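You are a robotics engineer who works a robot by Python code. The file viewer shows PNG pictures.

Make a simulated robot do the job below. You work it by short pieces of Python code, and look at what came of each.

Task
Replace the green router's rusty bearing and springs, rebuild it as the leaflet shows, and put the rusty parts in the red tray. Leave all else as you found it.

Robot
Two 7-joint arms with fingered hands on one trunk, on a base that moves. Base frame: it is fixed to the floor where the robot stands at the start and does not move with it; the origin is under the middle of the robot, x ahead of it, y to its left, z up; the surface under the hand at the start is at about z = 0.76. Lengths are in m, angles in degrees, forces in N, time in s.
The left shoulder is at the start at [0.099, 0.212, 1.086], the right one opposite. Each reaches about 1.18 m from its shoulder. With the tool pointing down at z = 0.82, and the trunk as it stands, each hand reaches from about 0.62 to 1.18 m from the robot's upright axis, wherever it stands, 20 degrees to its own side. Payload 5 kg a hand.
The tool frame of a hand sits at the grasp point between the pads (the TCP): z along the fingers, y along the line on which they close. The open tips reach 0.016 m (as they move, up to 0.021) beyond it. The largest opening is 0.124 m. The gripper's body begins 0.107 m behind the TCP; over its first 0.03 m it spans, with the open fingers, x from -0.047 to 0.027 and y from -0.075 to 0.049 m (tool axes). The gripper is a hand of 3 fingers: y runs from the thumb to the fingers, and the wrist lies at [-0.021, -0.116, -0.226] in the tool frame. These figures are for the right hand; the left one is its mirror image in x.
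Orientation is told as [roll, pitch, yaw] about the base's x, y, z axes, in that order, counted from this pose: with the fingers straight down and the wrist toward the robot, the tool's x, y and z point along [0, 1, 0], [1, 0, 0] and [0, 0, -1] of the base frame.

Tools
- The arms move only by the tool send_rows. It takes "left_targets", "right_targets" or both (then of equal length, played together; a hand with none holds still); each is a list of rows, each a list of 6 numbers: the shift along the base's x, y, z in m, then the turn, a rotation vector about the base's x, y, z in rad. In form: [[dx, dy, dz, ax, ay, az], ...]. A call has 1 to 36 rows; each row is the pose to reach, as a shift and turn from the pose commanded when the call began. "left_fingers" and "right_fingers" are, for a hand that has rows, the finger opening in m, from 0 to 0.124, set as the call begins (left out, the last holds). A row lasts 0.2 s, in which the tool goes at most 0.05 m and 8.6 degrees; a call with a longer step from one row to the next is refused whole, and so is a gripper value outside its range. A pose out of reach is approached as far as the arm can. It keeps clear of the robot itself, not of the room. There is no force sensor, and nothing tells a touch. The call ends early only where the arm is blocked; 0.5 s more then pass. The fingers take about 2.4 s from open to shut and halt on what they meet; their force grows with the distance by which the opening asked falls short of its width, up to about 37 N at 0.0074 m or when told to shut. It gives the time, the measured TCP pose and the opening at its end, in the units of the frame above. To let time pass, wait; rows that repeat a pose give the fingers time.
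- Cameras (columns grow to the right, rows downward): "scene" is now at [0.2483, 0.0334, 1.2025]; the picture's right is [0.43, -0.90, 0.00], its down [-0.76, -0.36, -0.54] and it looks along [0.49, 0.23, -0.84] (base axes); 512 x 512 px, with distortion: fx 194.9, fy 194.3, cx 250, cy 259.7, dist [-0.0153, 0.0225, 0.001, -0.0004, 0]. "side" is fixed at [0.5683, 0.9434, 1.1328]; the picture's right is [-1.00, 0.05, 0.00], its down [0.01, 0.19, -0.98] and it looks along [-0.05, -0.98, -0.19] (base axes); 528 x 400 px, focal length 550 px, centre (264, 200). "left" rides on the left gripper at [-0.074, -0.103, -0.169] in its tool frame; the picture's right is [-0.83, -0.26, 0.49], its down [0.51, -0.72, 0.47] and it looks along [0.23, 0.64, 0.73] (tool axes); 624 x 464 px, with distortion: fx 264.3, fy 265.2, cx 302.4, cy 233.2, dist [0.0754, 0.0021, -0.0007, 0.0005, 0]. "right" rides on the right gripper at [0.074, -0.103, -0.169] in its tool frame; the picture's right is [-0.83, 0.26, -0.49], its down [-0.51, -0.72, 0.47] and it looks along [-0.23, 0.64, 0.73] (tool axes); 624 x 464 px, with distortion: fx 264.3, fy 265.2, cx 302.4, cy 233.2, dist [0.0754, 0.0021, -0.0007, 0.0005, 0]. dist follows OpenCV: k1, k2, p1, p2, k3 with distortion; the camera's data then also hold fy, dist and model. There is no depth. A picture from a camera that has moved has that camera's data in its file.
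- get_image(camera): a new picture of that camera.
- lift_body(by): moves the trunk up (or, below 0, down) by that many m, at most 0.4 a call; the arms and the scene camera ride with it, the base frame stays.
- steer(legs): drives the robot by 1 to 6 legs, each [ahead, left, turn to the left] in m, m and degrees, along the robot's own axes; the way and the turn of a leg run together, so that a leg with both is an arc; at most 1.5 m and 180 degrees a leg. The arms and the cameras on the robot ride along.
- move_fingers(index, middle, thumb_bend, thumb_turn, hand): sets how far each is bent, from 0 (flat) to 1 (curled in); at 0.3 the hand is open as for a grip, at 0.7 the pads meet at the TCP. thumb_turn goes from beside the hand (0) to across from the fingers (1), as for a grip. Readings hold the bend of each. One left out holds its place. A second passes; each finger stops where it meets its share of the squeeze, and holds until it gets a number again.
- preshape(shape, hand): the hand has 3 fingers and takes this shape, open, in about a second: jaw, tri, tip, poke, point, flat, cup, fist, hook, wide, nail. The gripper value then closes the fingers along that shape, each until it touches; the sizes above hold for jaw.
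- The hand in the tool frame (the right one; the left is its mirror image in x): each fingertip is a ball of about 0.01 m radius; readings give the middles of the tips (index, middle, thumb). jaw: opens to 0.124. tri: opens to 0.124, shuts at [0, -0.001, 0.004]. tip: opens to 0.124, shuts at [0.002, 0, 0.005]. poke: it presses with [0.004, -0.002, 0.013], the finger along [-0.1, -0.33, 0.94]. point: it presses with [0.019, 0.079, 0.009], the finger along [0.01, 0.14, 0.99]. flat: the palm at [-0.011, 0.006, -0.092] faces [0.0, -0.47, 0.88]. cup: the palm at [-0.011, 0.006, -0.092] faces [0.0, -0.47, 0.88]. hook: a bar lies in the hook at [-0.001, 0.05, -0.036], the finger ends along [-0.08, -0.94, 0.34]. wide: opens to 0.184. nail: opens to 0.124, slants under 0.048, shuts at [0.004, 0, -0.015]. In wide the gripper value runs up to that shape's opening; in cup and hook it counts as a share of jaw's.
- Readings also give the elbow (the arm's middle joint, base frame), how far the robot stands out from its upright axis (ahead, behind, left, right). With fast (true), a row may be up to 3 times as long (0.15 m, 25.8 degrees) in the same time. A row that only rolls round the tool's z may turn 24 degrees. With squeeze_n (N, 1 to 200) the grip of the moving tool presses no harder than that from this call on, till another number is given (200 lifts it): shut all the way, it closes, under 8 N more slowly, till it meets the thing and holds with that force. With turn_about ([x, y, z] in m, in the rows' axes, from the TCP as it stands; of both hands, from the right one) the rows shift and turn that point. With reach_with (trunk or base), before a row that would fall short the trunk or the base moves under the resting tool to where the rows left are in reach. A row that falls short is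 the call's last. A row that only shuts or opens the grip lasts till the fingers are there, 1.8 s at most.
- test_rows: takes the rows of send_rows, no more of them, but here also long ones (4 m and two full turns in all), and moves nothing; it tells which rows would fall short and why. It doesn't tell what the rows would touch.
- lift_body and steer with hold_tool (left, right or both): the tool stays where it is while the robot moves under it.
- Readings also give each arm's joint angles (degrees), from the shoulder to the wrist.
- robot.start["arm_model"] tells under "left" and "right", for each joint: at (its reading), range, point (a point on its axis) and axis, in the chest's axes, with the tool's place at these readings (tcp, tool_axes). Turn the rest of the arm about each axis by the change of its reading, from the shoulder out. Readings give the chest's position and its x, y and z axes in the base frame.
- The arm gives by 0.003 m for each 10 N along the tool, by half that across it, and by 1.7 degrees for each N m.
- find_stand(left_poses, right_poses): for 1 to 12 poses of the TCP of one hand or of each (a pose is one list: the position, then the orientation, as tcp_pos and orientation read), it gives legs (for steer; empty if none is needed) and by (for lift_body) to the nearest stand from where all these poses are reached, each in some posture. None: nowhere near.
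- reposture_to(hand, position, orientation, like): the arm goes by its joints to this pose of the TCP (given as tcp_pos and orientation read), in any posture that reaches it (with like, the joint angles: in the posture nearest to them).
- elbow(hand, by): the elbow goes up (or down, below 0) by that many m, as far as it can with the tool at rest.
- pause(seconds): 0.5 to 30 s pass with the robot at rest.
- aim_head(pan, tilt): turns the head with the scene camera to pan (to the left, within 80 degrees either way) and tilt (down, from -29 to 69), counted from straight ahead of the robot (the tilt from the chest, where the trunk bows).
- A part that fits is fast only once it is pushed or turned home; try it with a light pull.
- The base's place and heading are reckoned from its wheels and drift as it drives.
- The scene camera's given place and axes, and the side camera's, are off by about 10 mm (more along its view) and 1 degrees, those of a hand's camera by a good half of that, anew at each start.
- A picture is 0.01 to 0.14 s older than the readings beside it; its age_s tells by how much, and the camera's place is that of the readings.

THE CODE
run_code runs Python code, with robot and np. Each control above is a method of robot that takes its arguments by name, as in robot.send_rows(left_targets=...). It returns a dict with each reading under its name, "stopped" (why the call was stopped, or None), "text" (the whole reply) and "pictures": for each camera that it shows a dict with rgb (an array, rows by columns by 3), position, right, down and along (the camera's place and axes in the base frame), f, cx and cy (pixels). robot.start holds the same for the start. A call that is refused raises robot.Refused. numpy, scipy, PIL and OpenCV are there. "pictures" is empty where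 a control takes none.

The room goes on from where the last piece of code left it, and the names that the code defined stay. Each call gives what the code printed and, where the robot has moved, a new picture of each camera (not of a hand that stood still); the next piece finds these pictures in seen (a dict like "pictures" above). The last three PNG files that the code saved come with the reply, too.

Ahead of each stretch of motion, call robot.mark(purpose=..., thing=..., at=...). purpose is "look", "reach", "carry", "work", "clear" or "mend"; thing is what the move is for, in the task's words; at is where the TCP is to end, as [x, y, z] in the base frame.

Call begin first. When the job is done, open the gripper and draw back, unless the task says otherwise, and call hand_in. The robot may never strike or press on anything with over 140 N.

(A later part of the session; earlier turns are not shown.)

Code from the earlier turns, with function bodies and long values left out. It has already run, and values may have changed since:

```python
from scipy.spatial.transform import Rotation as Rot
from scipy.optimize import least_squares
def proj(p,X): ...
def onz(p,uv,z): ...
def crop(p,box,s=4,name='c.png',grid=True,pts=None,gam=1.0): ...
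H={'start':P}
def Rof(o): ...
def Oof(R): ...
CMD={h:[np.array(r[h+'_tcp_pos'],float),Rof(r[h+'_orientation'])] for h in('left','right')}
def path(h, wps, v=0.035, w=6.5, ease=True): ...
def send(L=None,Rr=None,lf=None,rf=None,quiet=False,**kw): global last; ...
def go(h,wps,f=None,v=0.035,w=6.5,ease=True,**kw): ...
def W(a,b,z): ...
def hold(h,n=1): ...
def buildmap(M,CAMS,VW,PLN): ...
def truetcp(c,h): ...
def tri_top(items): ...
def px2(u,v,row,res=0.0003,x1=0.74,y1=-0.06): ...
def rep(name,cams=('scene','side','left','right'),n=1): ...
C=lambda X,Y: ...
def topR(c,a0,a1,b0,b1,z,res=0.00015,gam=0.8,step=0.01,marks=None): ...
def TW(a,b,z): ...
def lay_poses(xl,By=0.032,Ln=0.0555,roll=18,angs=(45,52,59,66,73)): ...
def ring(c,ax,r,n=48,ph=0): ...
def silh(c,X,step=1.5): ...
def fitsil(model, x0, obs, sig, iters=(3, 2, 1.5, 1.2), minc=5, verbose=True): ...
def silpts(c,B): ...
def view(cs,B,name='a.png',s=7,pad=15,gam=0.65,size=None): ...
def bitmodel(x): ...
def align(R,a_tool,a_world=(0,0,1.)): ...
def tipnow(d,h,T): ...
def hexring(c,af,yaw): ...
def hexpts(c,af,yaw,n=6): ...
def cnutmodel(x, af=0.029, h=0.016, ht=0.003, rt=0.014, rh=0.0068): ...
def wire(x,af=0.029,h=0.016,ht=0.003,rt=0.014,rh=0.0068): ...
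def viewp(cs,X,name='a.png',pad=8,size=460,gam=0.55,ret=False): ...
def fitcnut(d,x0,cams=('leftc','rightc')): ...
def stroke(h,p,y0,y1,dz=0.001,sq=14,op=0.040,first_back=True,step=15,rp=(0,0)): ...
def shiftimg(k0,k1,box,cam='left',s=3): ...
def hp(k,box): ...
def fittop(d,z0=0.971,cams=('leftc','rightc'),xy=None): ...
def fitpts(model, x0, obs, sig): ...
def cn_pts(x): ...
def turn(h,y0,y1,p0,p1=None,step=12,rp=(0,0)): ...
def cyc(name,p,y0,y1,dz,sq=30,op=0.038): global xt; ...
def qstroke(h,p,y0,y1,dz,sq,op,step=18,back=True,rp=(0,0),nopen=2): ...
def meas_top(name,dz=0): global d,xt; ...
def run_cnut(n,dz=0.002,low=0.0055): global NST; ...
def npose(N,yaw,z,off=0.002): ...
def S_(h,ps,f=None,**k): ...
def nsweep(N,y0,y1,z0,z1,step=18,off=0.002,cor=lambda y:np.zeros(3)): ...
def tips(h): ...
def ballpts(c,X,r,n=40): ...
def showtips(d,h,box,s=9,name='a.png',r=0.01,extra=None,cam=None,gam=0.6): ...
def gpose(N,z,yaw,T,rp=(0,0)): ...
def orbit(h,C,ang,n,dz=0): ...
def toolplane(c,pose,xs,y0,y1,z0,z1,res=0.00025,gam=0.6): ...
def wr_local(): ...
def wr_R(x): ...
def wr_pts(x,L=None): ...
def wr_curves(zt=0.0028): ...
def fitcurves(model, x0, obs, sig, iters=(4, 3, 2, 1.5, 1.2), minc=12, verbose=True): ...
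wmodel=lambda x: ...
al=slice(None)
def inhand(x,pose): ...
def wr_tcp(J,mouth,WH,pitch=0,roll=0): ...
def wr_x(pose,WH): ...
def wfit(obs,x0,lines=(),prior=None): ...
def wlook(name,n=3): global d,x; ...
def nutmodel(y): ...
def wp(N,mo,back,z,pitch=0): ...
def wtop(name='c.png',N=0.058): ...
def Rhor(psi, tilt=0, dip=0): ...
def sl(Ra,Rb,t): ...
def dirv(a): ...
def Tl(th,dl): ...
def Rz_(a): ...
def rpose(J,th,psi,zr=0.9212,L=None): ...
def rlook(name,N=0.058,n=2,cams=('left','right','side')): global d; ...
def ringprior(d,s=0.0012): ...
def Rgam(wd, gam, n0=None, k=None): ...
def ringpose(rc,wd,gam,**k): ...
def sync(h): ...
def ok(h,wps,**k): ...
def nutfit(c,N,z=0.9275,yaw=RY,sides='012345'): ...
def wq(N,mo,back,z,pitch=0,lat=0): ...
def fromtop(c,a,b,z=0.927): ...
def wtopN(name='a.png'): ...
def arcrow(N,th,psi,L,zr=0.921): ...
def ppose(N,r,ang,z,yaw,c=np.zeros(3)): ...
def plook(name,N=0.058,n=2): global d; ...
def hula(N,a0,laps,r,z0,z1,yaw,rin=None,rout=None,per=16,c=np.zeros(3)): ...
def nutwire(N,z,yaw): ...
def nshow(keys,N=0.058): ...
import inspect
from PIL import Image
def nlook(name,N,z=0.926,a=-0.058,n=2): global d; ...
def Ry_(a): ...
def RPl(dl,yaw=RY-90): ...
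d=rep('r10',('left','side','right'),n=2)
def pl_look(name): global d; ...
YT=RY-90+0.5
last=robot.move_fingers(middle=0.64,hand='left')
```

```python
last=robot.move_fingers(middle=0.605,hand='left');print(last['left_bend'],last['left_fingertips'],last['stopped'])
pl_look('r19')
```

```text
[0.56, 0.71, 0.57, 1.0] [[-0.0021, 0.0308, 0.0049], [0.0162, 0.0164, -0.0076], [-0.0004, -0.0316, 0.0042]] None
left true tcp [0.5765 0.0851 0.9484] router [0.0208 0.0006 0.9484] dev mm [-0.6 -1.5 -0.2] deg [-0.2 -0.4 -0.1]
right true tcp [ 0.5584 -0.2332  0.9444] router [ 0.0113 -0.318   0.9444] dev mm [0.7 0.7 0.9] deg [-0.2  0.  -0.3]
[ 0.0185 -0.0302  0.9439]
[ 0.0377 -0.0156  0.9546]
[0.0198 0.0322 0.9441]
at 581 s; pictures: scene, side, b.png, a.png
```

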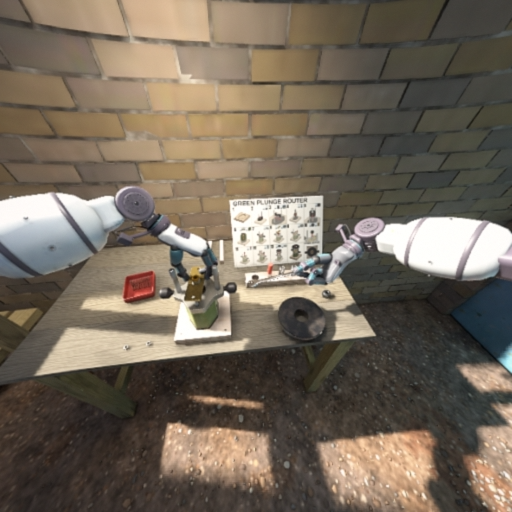

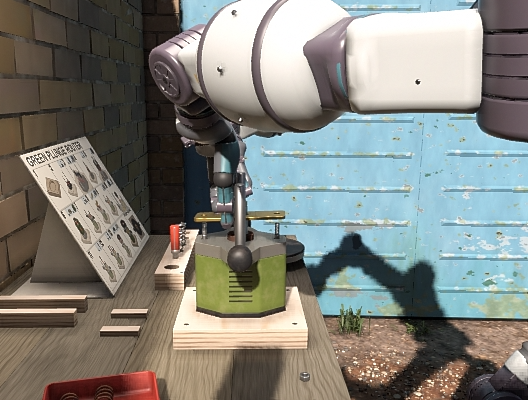

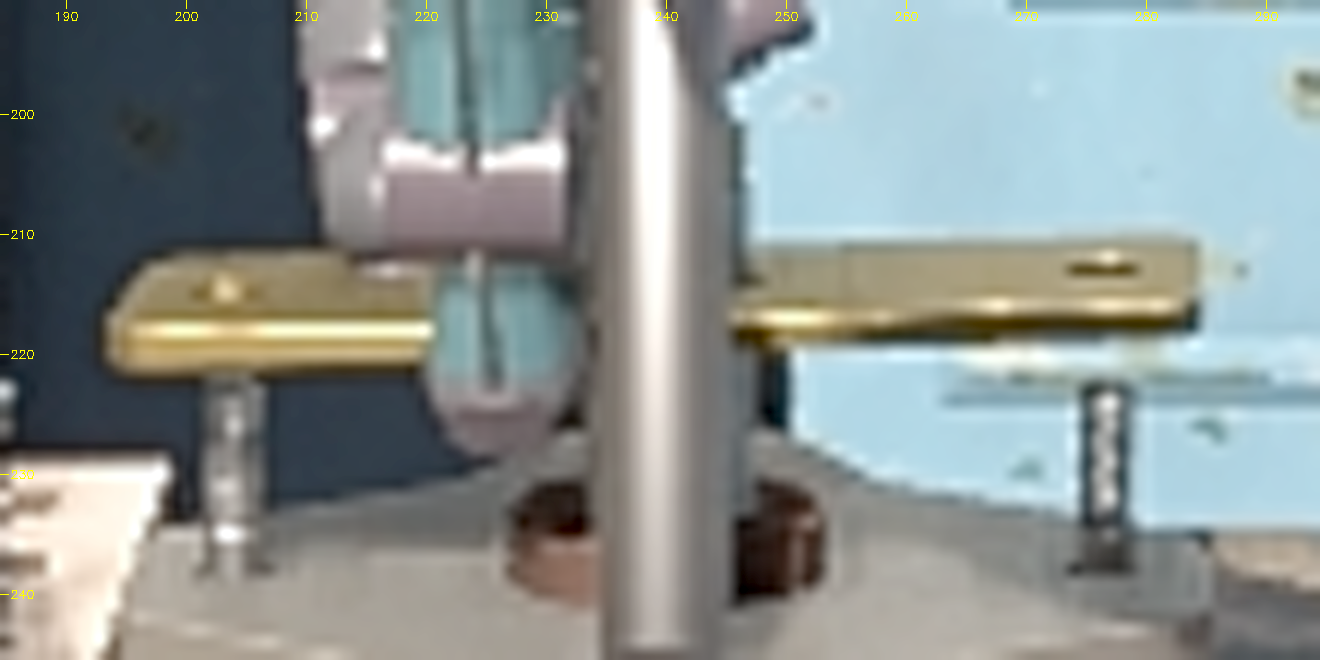

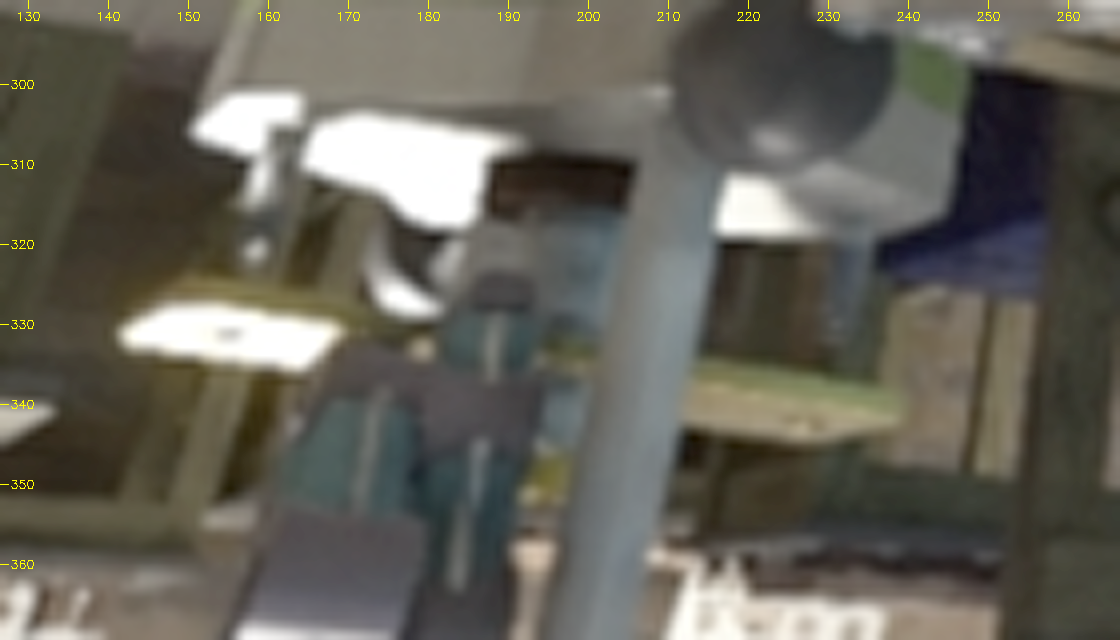

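```python
p0,R0=CMD['left']
PLG=dict(cmd=(p0.copy(),R0.copy()),true=d['leftt'])
rows=[(p0+[0,0,z],RPl(r,YT)) for z,r in((0.003,5.3),(0.008,5),(0.014,4.6),(0.021,4.2),(0.029,3.8),(0.038,3.5),(0.047,3.5),(0.054,3.5))]
send(L=rows)
pl_look('r20')
```

```text
t 582.8 stopped None
left [0.5782, 0.0876, 1.0011] [-3.6, -0.1, -91.1] w 0.0469 err mm [ 1.1  1.1 -1.5] deg [-0.   0.1 -0.1] 
   tips [[-0.0021, 0.0308, 0.0049], [0.0147, 0.0188, -0.0062], [-0.0004, -0.0316, 0.0042]] q [107.0, 47.6, -79.0, 102.8, 109.9, -67.4, -39.6]
left true tcp [0.5766 0.0854 1.001 ] router [0.0209 0.001  1.001 ] dev mm [-0.5 -1.1 -1.6] deg [-0.2 -0.1 -0. ]
right true tcp [ 0.5581 -0.2332  0.9431] router [ 0.011  -0.318   0.9431] dev mm [ 0.4  0.7 -0.4] deg [-0.   0.  -0.2]
[ 0.0188 -0.0299  0.9964]
[ 0.0361 -0.0177  1.0064]
[0.02   0.0326 0.9967]
at 583 s; pictures: scene, left, side, b.png, a.png
```

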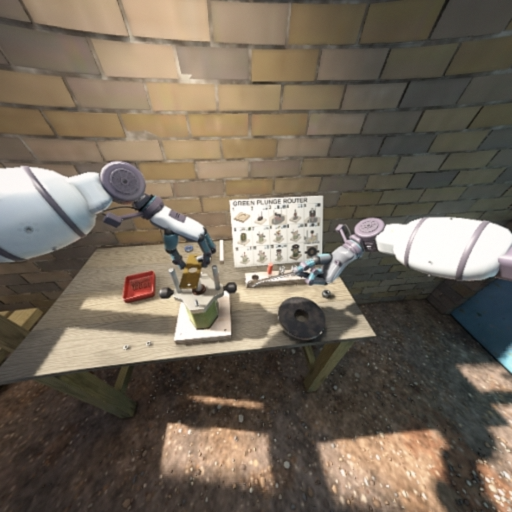

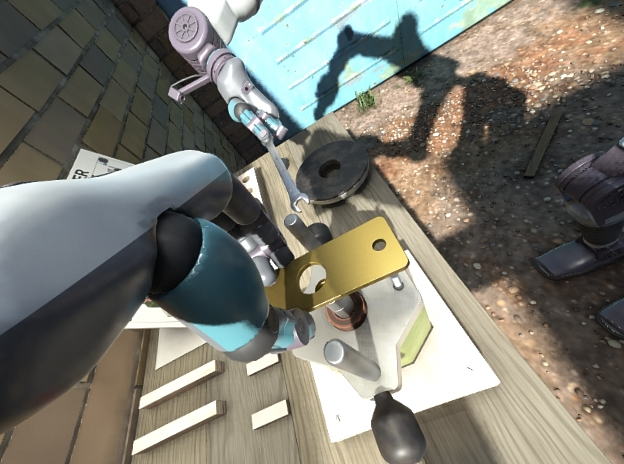

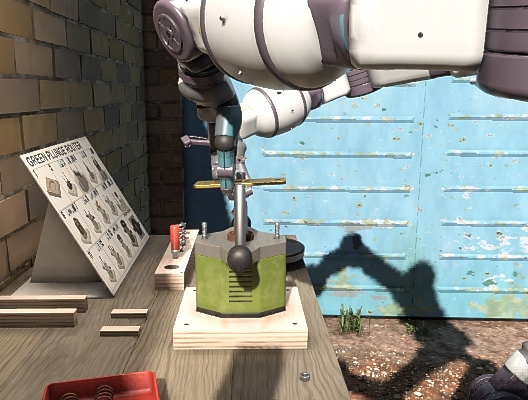

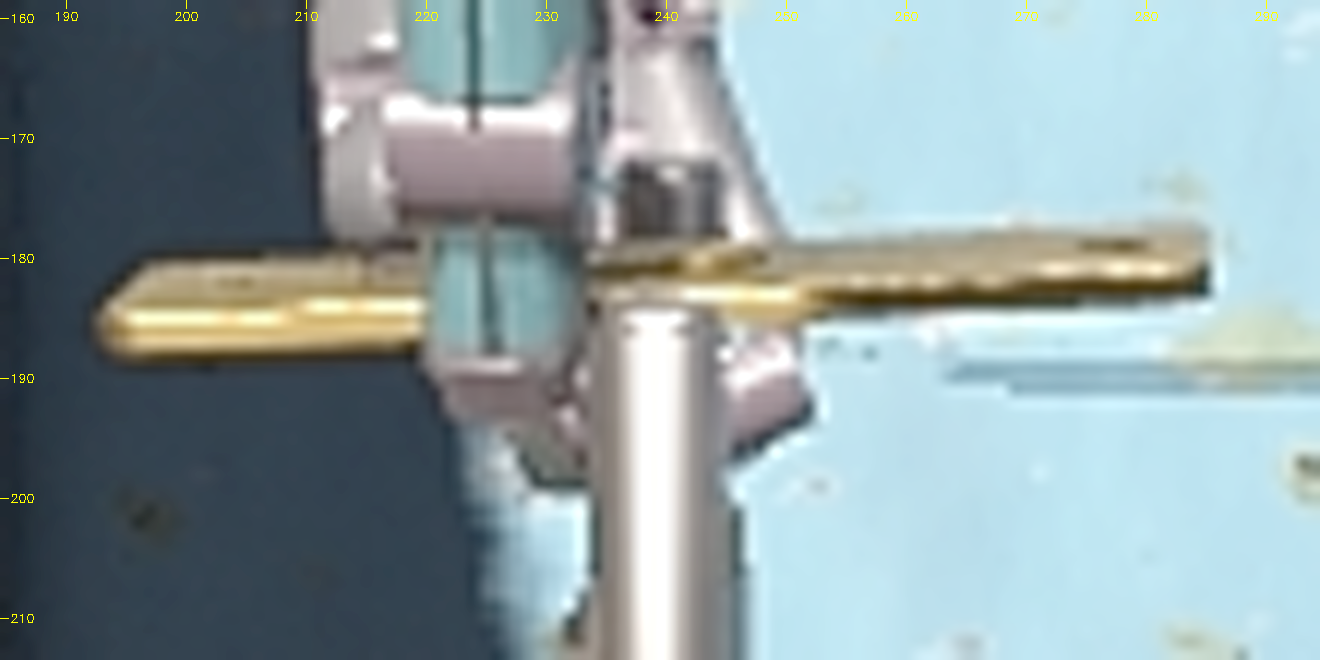

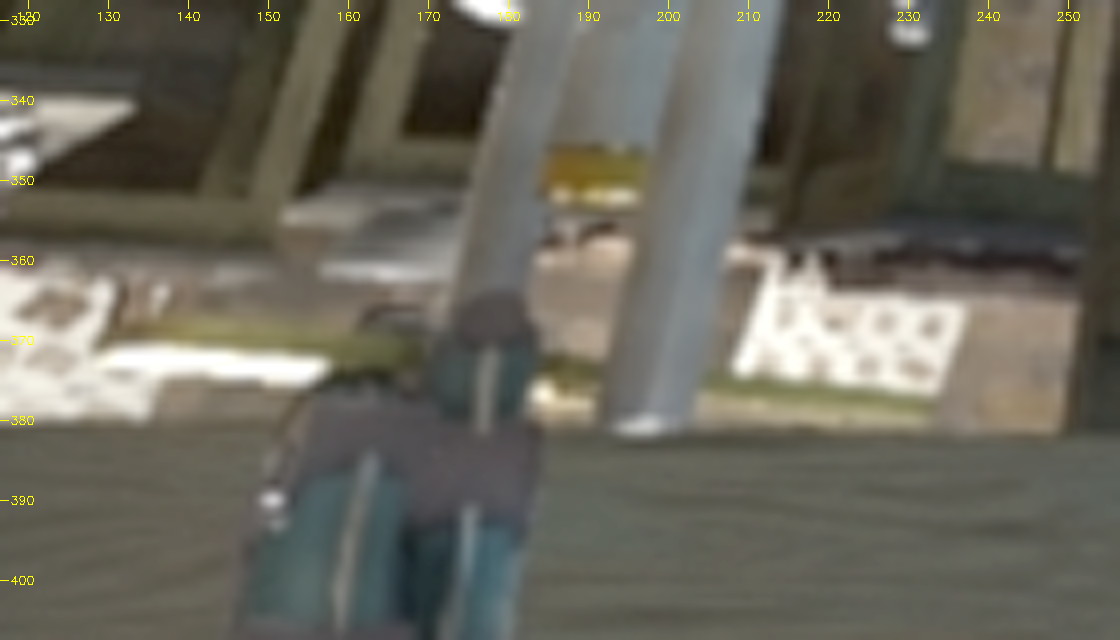

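```python
PK=np.array([0.767,0.1155,0.7777])
p0,R0=CMD['left']
wps=[(p0+[0.05,-0.001,0.004],RPl(2,YT)),(np.array([0.70,0.09,0.99]),RPl(0.5,YT)),(PK+[-0.003,0,0.12],RPl(0.5,YT)),(PK+[0,0,0.04],RPl(0.5,YT)),(PK+[0,0,0.014],RPl(0.5,YT),0.012)]
if ok('left',wps):
    go('left',wps,v=0.025,w=4)
    d=rep('r21',n=2);print(last['left_fingertips'])
    crop(d['side'],(70,285,190,355),11,'b.png',gam=0.7)
    crop(d['leftc'],(220,190,430,370),5,'a.png',gam=0.7)
```

```text
t 586.6 stopped None
left [0.7683, 0.1158, 0.7902] [-0.3, 0.2, -91.4] w 0.0469 err mm [ 1.3  0.3 -1.5] deg [ 0.2 -0.2 -0.4] 
   tips [[-0.0021, 0.0308, 0.0049], [0.0147, 0.0188, -0.0062], [-0.0004, -0.0316, 0.0042]] q [96.1, 28.6, -78.6, 57.8, 109.4, -67.1, -72.6]
left true tcp [0.7678 0.1154 0.7913] router [0.2112 0.0362 0.7913] dev mm [ 0.8 -0.1 -0.4] deg [ 0.3 -0.3 -0.3]
right true tcp [ 0.5587 -0.2329  0.9429] router [ 0.0116 -0.3178  0.9429] dev mm [ 1.   1.  -0.5] deg [-0.1  0.  -0.2]
[[-0.0021, 0.0308, 0.0049], [0.0147, 0.0188, -0.0062], [-0.0004, -0.0316, 0.0042]]
at 587 s; pictures: scene, left, side, b.png, a.png
```

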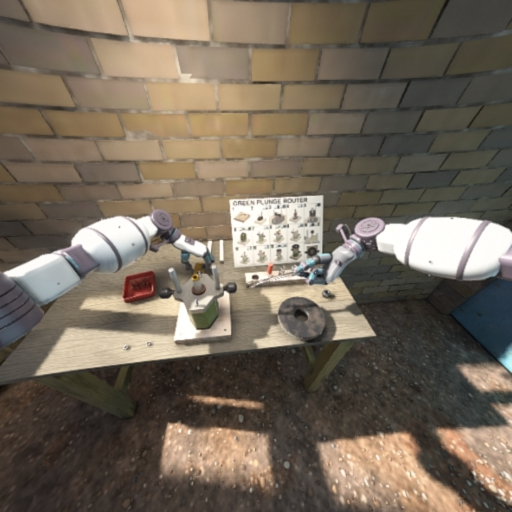

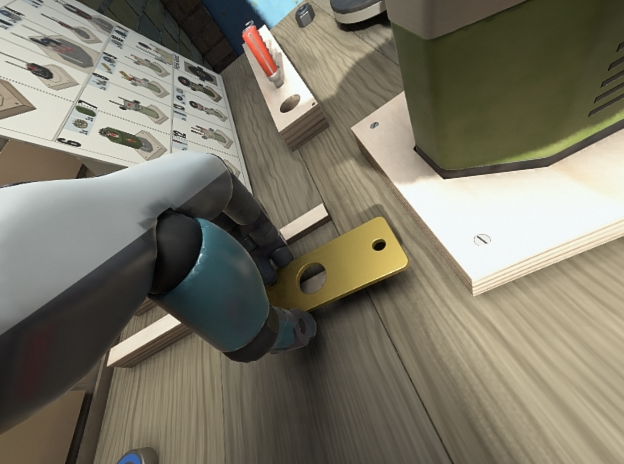

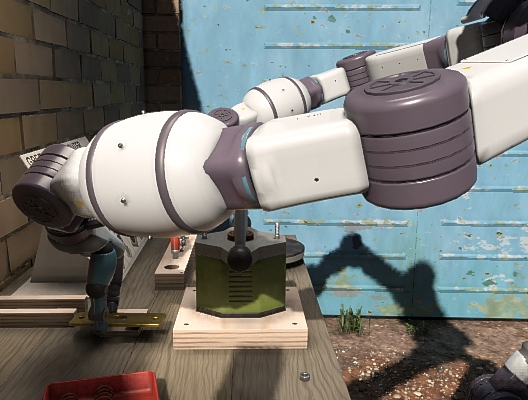

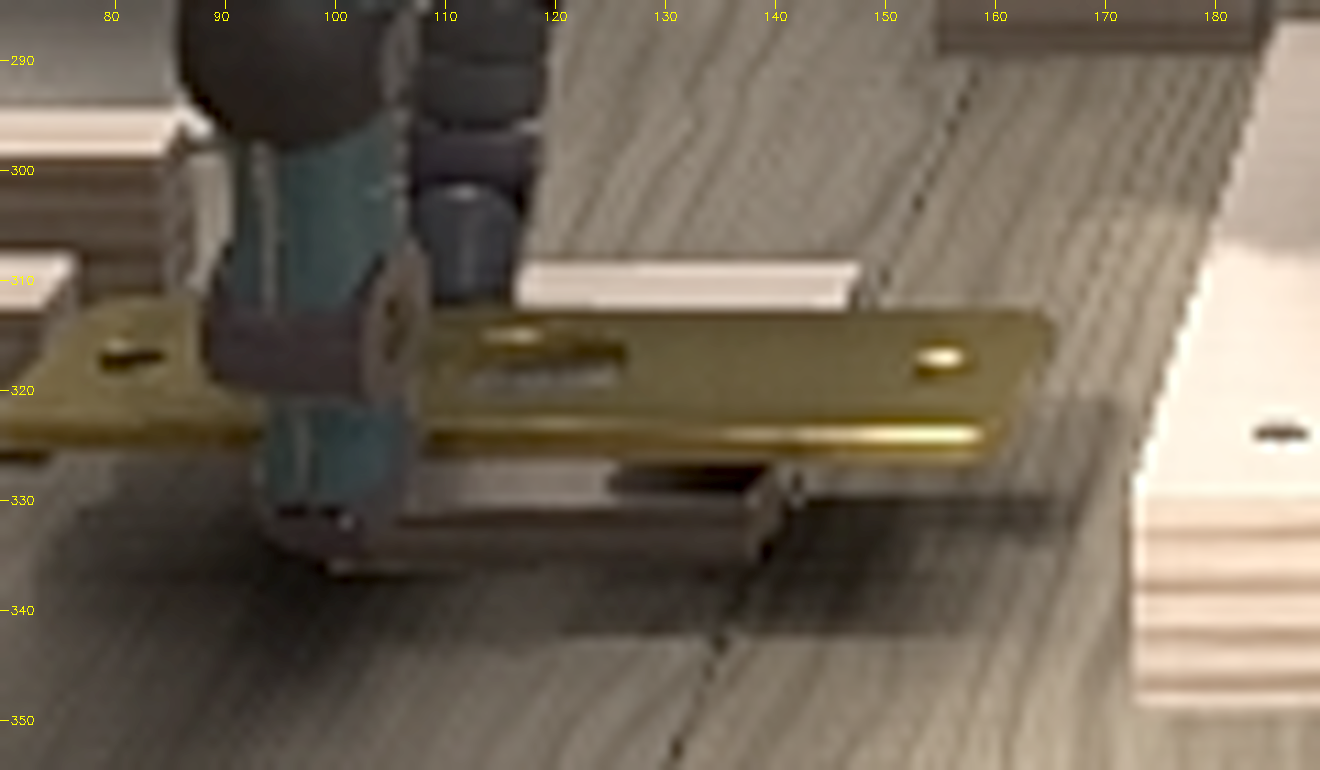

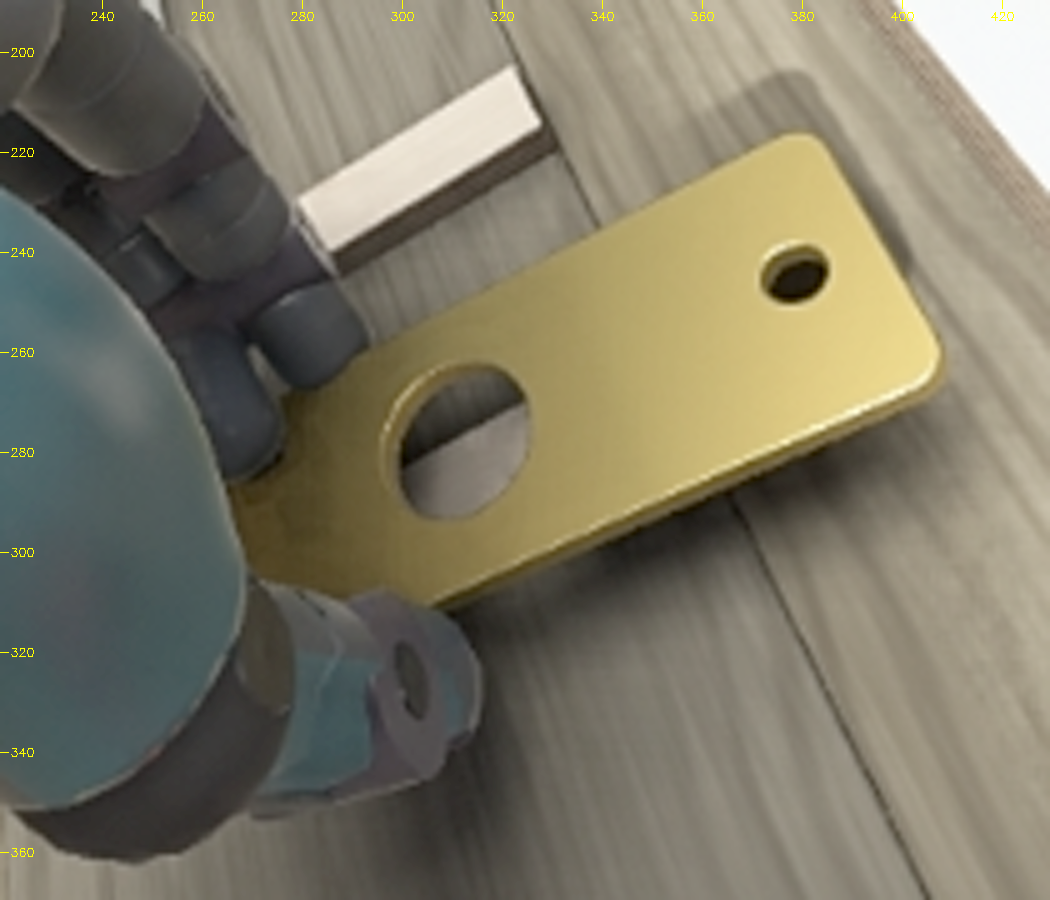

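```python
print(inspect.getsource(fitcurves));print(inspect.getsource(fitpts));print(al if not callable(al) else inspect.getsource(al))
def plT(x): return Rot.from_euler('xyz',x[3:6],degrees=True).as_matrix()
def plP(x,L): return np.array(x[:3])+np.atleast_2d(L)@plT(x).T
def plmodel(x):
    # origin: centre of top face
    s=np.linspace(0,1,14)[:,None];th=np.linspace(0,2*np.pi,28,endpoint=False);C=np.c_[np.cos(th),np.sin(th),0*th]
    m={'rn':np.array([-0.063,-0.023,-0.0008])+s*[0.06,0,0],'rf':np.array([0.04,-0.023,-0.0008])+s*[0.022,0,0],
       'lnb':np.array([-0.063,0.023,-0.0045])+s*[0.055,0,0],'en':np.array([-0.07,-0.016,-0.0008])+s*[0,0.032,0],
       'hc':C*0.0135,'hn':C*0.005+[-0.058,0,0],'hf':C*0.005+[0.058,0,0]}
    return {k:plP(x,v) for k,v in m.items()}
c=d['leftc']
obs=[(c,(378.2,243.9),[-0.058,0,0],0.4),(c,(310.3,277.3),[0,0,0],0.4),(d['sidec'],(155,317),[-0.058,0,0],0.6),(d['sidec'],(81.3,317),[0.058,0,0],0.6),(d['sidec'],(118.5,317),[0,0,0],0.7)]
def plfit(obs,x0,sig=(.004,.004,.004,2,2,3)):
    f=lambda x:np.r_[np.concatenate([(proj(c,plP(x,L))[0]-uv)/s for c,uv,L,s in obs]),(x-x0)/np.array(sig)]
    s=least_squares(f,np.array(x0,float),x_scale=[.001]*3+[1]*3);print(s.x,s.fun.round(1));return s.x
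x=plfit(obs,np.array([0.747,0.115,0.7886,0,0,-1.5]))
crop(c,(270,200,420,330),7,'a.png',gam=0.7,pts=proj(c,np.vstack(list(plmodel(x).values()))))
print(onz(c,(310,275.5),0.770),onz(c,(322,271),0.770),onz(c,(322,202.5),0.770),onz(c,(327,213.5),0.770))
```

```text
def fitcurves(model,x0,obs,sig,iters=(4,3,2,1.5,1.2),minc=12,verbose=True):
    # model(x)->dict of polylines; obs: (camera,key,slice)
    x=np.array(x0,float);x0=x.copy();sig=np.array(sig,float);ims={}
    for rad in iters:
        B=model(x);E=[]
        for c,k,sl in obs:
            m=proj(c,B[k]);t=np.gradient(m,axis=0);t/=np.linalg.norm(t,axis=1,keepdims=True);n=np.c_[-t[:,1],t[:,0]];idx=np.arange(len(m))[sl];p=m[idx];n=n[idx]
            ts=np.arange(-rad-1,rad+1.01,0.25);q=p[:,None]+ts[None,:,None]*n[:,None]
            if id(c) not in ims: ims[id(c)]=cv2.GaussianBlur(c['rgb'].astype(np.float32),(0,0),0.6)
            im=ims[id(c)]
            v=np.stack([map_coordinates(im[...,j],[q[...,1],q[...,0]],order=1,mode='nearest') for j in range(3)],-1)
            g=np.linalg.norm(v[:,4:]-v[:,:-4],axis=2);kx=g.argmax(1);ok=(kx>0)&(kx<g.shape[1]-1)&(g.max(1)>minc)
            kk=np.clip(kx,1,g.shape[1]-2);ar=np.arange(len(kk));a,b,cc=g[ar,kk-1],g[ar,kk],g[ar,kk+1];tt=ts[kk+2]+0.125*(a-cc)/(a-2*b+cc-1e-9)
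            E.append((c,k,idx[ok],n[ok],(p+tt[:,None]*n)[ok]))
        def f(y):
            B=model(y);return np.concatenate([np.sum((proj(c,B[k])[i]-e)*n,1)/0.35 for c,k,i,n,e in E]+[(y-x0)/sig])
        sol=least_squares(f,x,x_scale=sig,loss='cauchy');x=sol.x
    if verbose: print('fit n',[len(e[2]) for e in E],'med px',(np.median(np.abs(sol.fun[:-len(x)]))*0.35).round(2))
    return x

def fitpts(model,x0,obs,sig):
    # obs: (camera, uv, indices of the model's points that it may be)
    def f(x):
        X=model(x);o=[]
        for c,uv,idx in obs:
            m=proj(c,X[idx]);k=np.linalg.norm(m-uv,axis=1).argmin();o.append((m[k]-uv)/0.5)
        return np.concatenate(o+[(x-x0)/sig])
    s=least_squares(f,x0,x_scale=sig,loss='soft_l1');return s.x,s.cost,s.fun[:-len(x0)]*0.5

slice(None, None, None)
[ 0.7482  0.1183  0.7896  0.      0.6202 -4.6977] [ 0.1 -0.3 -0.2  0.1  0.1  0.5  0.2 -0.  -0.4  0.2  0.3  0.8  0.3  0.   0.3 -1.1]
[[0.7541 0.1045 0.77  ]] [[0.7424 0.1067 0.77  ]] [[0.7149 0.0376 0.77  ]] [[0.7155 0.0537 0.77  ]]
at 587 s; pictures: a.png
```

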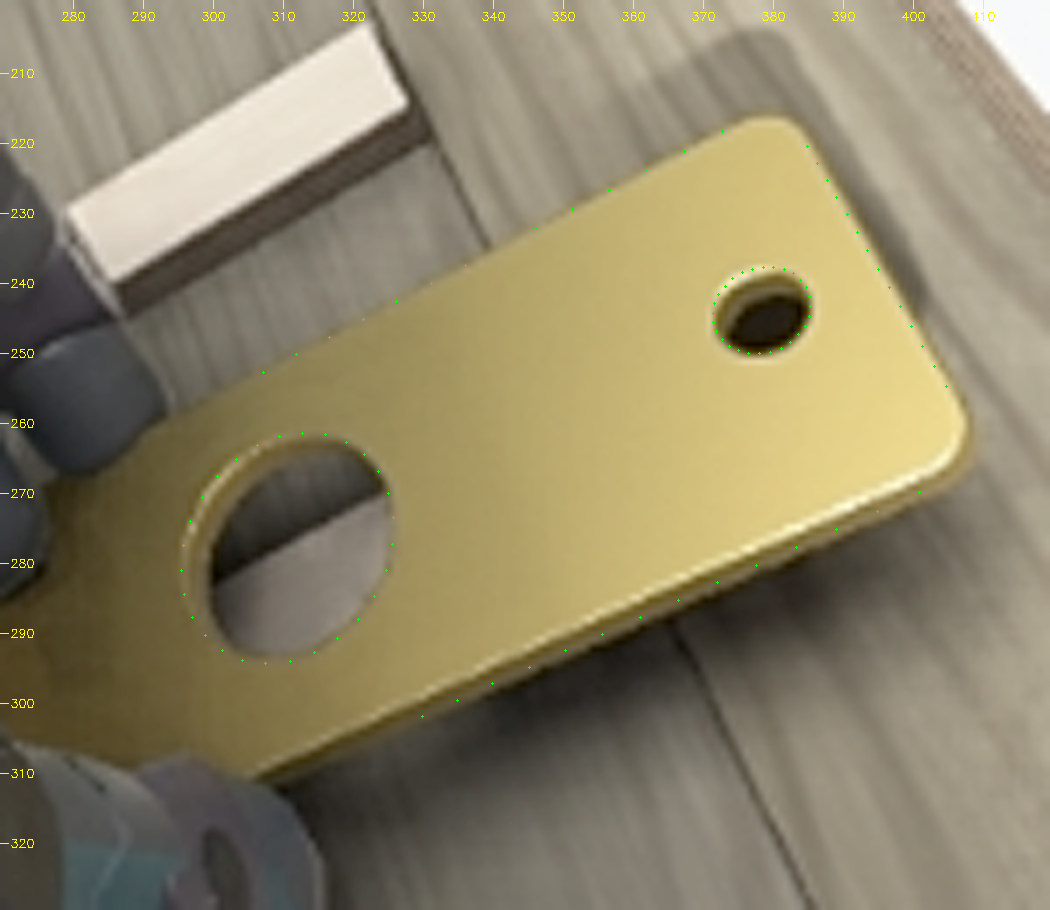

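```python
p0,R0=CMD['left'];PK2=p0+[-0.001,-0.0028,-0.0148];RK=RPl(0,YT+2)
send(L=path('left',[(PK2+[0,0,0.006],RK,0.004),(PK2,RK,0.003)],ease=False))
last=robot.move_fingers(middle=0.72,hand='left')
robot.mark(purpose='clear',thing='brass plate',at=[float(v) for v in PK2+[0,0,0.04]])
send(L=hold('left',1),lf=0.06)
send(L=[(PK2+[0,0,z],RK) for z in(0.003,0.01,0.022,0.04)])
d=rep('r22',n=2)
crop(d['side'],(70,285,190,355),11,'b.png',gam=0.7)
crop(d['leftc'],(220,190,430,370),5,'a.png',gam=0.7)
```

```text
t 588.0 stopped None
left [0.767, 0.1113, 0.7788] [0.2, -0.4, -89.1] w 0.0469 err mm [ 1.  -1.4  1.9] deg [-0.4 -0.2 -0. ] 
   tips [[-0.0021, 0.0308, 0.0049], [0.0149, 0.0176, -0.0062], [-0.0004, -0.0316, 0.0042]] q [95.1, 29.1, -79.3, 58.8, 109.3, -63.9, -71.1]
t 590.8 stopped None
left [0.7666, 0.1121, 0.7769] [0.1, -0.4, -89.1] w 0.0605 err mm [ 0.6 -0.6  0. ] deg [-0.4 -0.1 -0. ] 
   tips [[-0.0001, 0.0401, 0.0047], [0.0126, -0.0049, -0.0552], [0.0, -0.0407, 0.0042]] q [95.1, 29.1, -79.3, 58.7, 109.3, -64.0, -71.1]
t 592.0 stopped None
left [0.767, 0.1132, 0.8162] [0.2, -0.3, -89.1] w 0.0603 err mm [ 1.   0.5 -0.7] deg [-0.3 -0.2 -0. ] 
   tips [[-0.0001, 0.0401, 0.0047], [0.0126, -0.0049, -0.0552], [0.0, -0.0407, 0.0042]] q [97.4, 30.5, -79.6, 61.6, 109.6, -65.2, -68.4]
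left true tcp [0.7659 0.1132 0.8163] router [0.2093 0.0339 0.8163] dev mm [-0.1  0.5 -0.6] deg [-0.1 -0.3 -0. ]
right true tcp [ 0.5575 -0.2331  0.9432] router [ 0.0104 -0.3179  0.9432] dev mm [-0.2  0.8 -0.3] deg [-0.1  0.  -0.2]
at 592 s; pictures: scene, left, side, b.png, a.png
```

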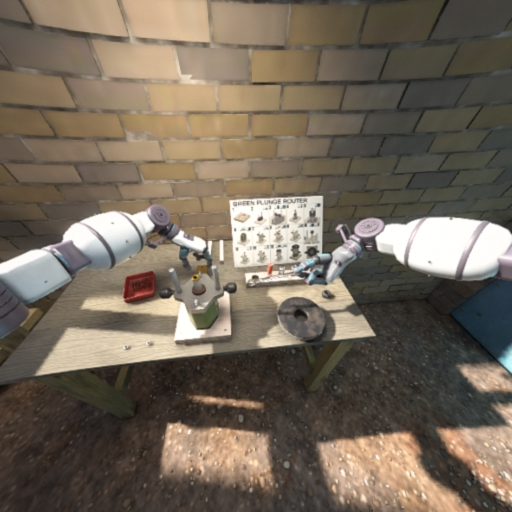

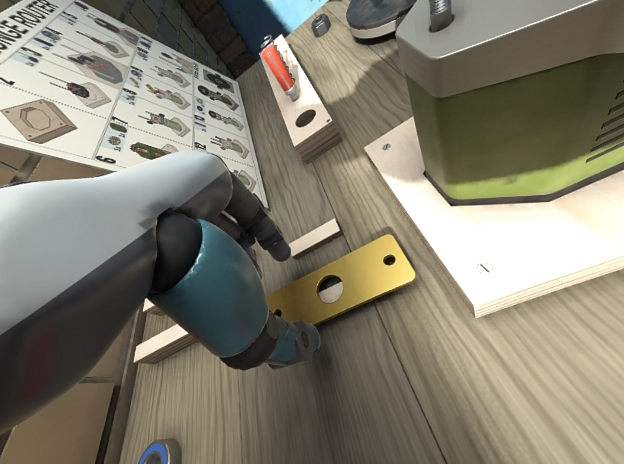

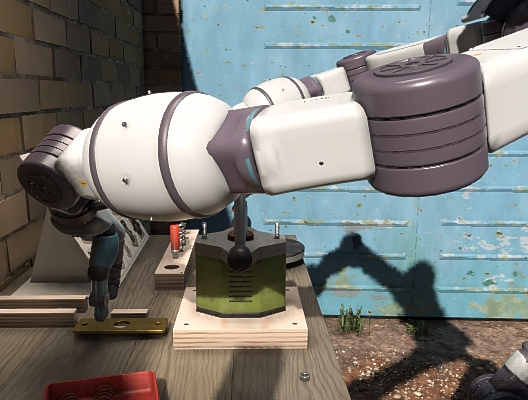

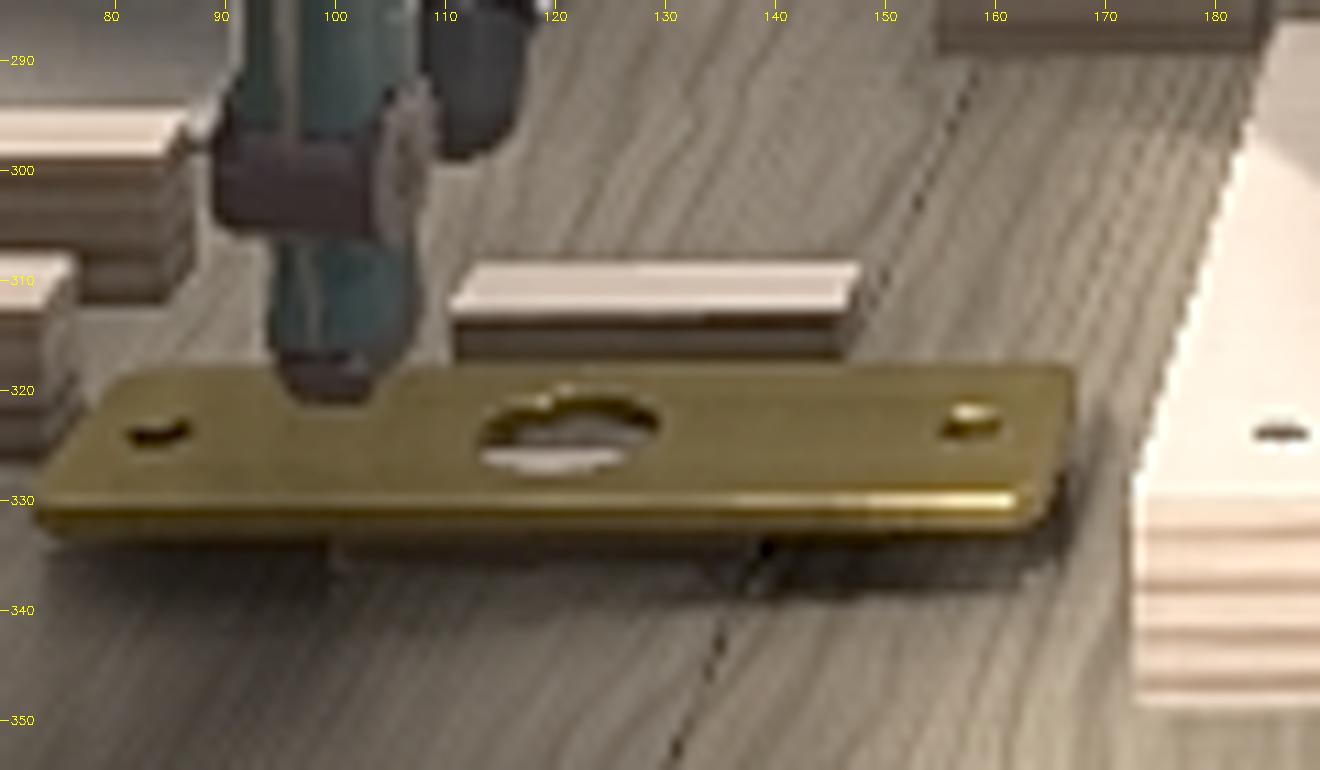

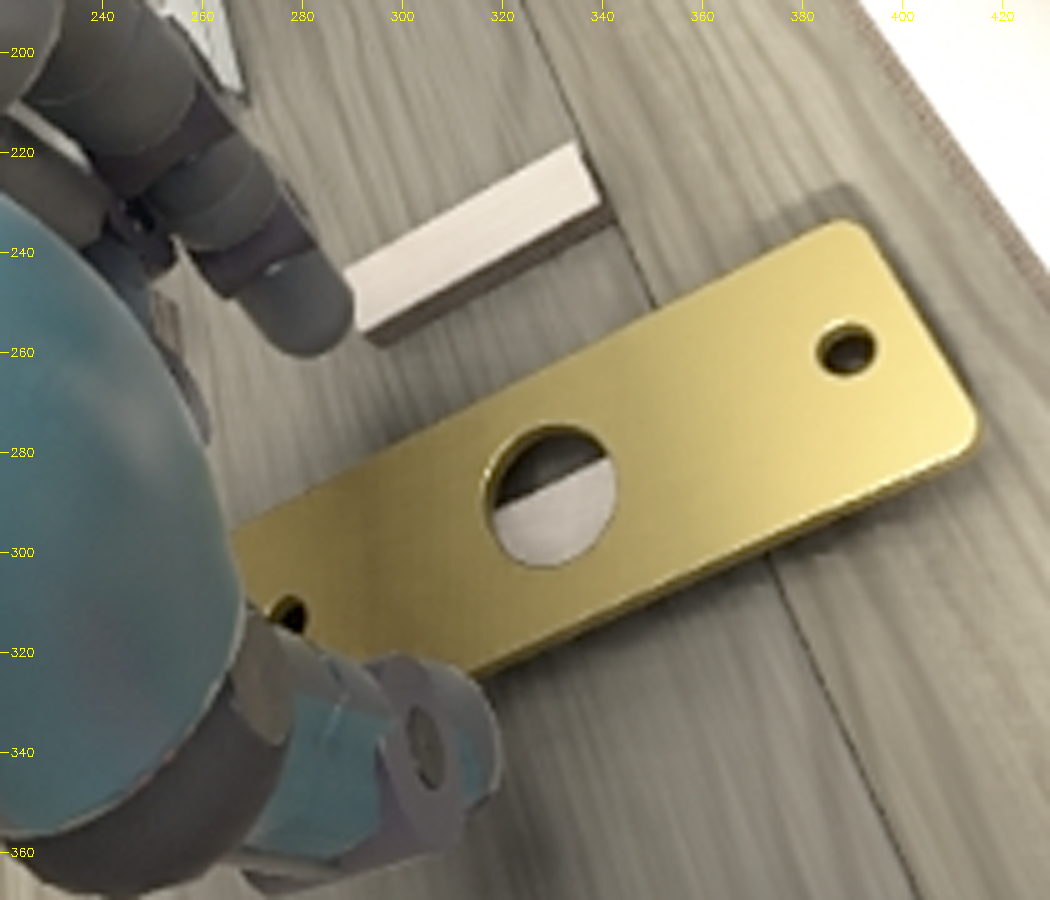

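```python
c=d['leftc']
obs=[(c,(388.3,259.2),[-0.058,0,0],0.4),(c,(328.6,288.3),[0,0,0],0.4),(d['sidec'],(157.6,323),[-0.058,0,0],0.6),(d['sidec'],(83.8,323.6),[0.058,0,0],0.6),(d['sidec'],(120.8,323.4),[0,0,0],0.7)]
x=plfit(obs,np.array([0.746,0.114,0.775,0,0,-2]))
PLX=fitcurves(plmodel,x,[(c,k,al) for k in('rn','lnb','en','hc','hn')],[.001,.001,.0005,0.5,0.5,2],iters=(1.5,1.2));print(PLX)
print(onz(c,(319,291),0.770),onz(c,(340,281),0.770))
crop(H['r20']['leftc'],(310,270,390,350),11,'a.png',gam=0.6)
crop(H['r19']['side'],(220,220,260,250),22,'b.png',gam=0.55)
T=[]
for k,h in(('r22','leftc'),('q17','leftc'),('q19','leftc'),('q12','leftc')):
    m=proj(H[k][h],np.array([0.953,0.182,0.766]))[0].astype(int);t=crop(H[k][h],(m[0]-25,m[1]-25,m[0]+25,m[1]+25),8,None,gam=0.6);T.append(np.pad(t,((0,400),(0,400),(0,0)))[:400,:400])
Image.fromarray(np.hstack(T)).save('c.png')
```

```text
[ 0.7463  0.111   0.776   0.     -0.0128 -1.4544] [ 0.1  0.   0.1 -0.  -0.  -0.  -0.2  0.1 -0.1 -0.1  0.1 -0.8  0.3  0.  -0.   0.2]
fit n [14, 14, 14, 27, 28] med px 0.4
[ 0.7457  0.11    0.7759  0.0009  0.2436 -2.0601]
[[0.7579 0.1057 0.77  ]] [[0.7355 0.1066 0.77  ]]
at 592 s; pictures: a.png, b.png, c.png
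```

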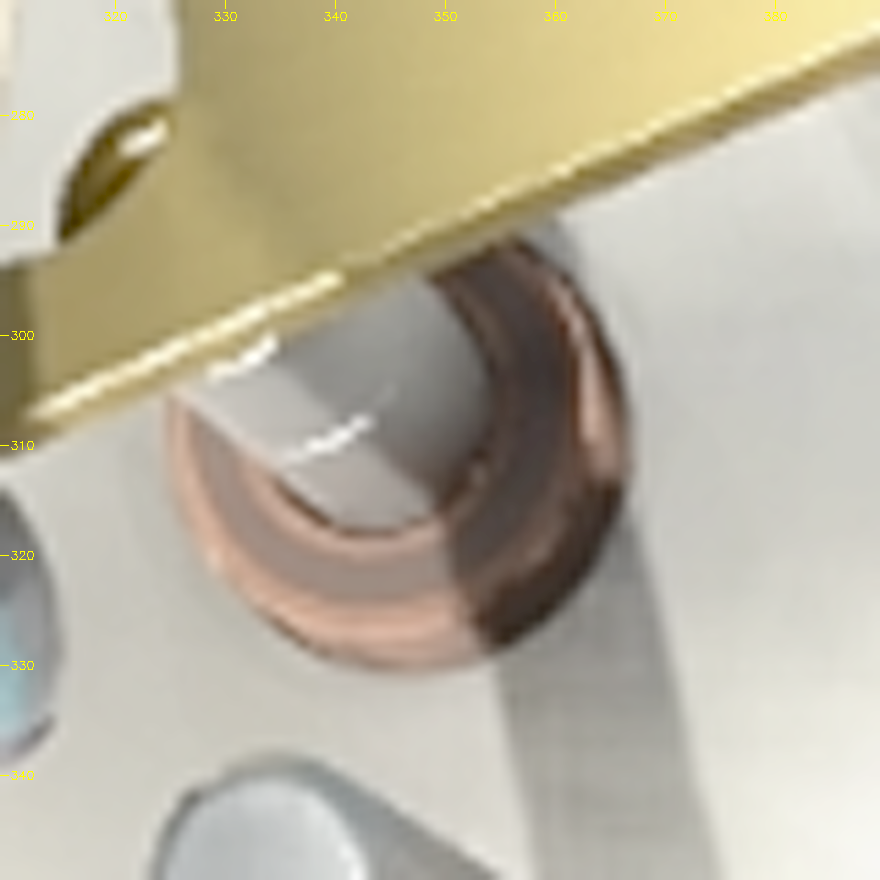

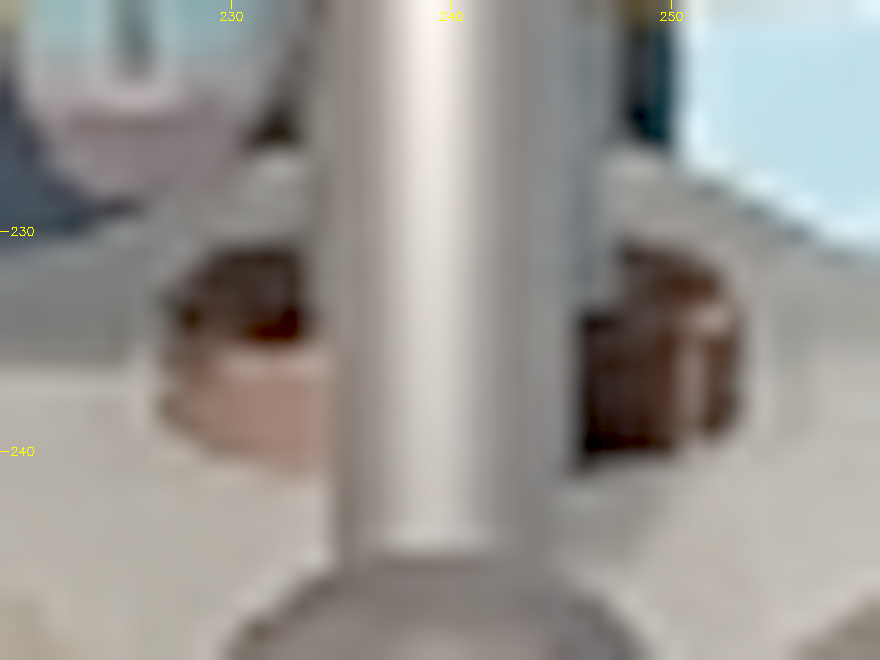

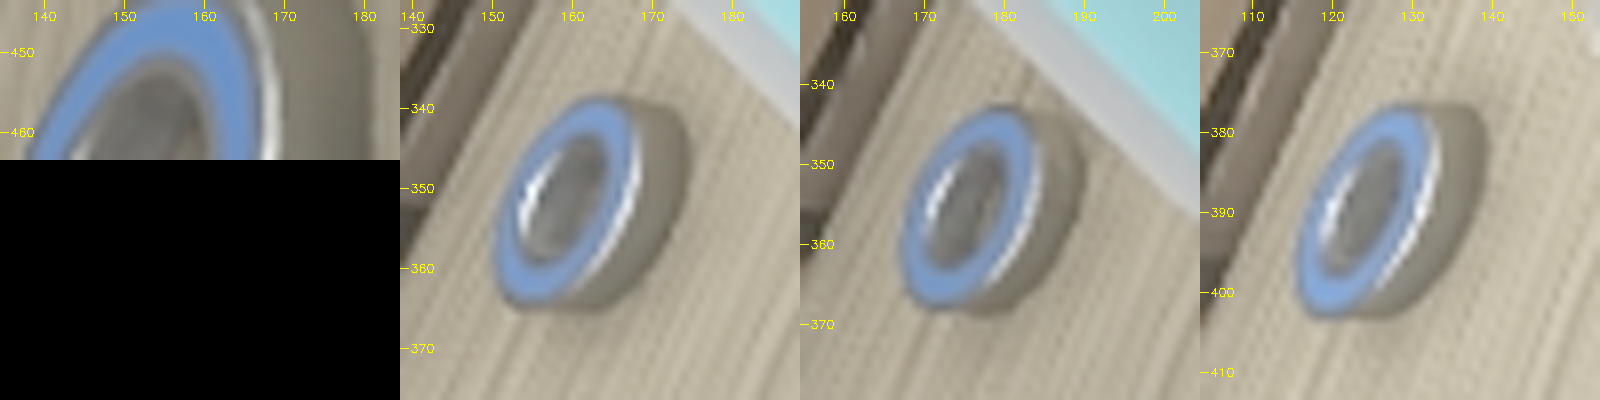

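```python
TB_=np.array([-0.004,-0.0005,-0.005])
def bpose(C,z,yaw,lean=12): 
    R=Rof([0,0,yaw])@Ry_(-lean);return np.r_[C[:2],z]-R@TB_,R
BC0=W(0.0,0.0,0);YB=-28
pg,Rg=bpose(BC0,0.9086,YB);print(pg,Oof(Rg))
robot.mark(purpose='reach',thing='rusty bearing',at=[float(v) for v in pg])
p0,R0=CMD['left']
wps=[(p0+[-0.005,0,0.12],None),(np.array([0.69,0.10,1.02]),Rof([0,0,-70])),(pg+[0.01,0,0.125],Rg),(pg+[0,0,0.11],Rg)]
if ok('left',wps+[(pg,Rg)]):
    go('left',wps,v=0.035,w=6.5)
    last=robot.preshape(shape='nail',hand='left')
    send(L=[(pg+[0,0,z],Rg) for z in(0.108,0.104,0.098,0.09,0.08,0.07,0.06,0.05,0.044,0.04)],lf=0.048,squeeze_n=14)
    d=rep('s10',n=2);print(last['left_fingertips'],last['left_bend'])
    showtips(d,'left',(180,140,300,255),9,'b.png',cam='side',r=0.009,gam=0.7)
    crop(d['leftc'],(220,210,400,390),6,'a.png',gam=0.7)
    m=proj(d['rightc'],W(0,0,0.96))[0].astype(int);crop(d['rightc'],(m[0]-60,m[1]-55,m[0]+60,m[1]+55),8,'c.png',gam=0.6)
```

```text
[0.5575 0.0873 0.9029] [-12.   0. -28.]
t 595.6 stopped None
left [0.5591, 0.0869, 1.0131] [-11.7, -0.1, -28.1] w 0.0603 err mm [ 1.6 -0.4  0.2] deg [ 0.2 -0.2 -0.1] 
   tips [[-0.0001, 0.0401, 0.0047], [0.0126, -0.0049, -0.0552], [0.0, -0.0407, 0.0042]] q [111.6, 56.5, -85.3, 122.9, 70.4, -56.6, 47.1]
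t 598.9 stopped None
left [0.5575, 0.0871, 0.9439] [-11.7, -0.1, -28.2] w 0.0484 err mm [ 0.  -0.2  1. ] deg [ 0.2 -0.2 -0.2] 
   tips [[-0.0033, 0.0344, -0.0136], [0.0127, -0.0047, -0.0569], [-0.002, -0.0335, -0.0159]] q [105.4, 56.3, -87.8, 121.9, 63.2, -52.1, 48.0]
left true tcp [0.5577 0.0868 0.9442] router [0.002  0.0019 0.9442] dev mm [ 0.2 -0.5  1.3] deg [ 0.4 -0.2 -0.1]
right true tcp [ 0.5574 -0.2332  0.9434] router [ 0.0103 -0.3181  0.9434] dev mm [-0.3  0.7 -0. ] deg [-0.1 -0.1 -0.3]
[[-0.0033, 0.0344, -0.0136], [0.0127, -0.0047, -0.0569], [-0.002, -0.0335, -0.0159]] [0.63, 0.93, 0.44, 1.0]
at 599 s; pictures: scene, left, side, b.png, a.png, c.png
```

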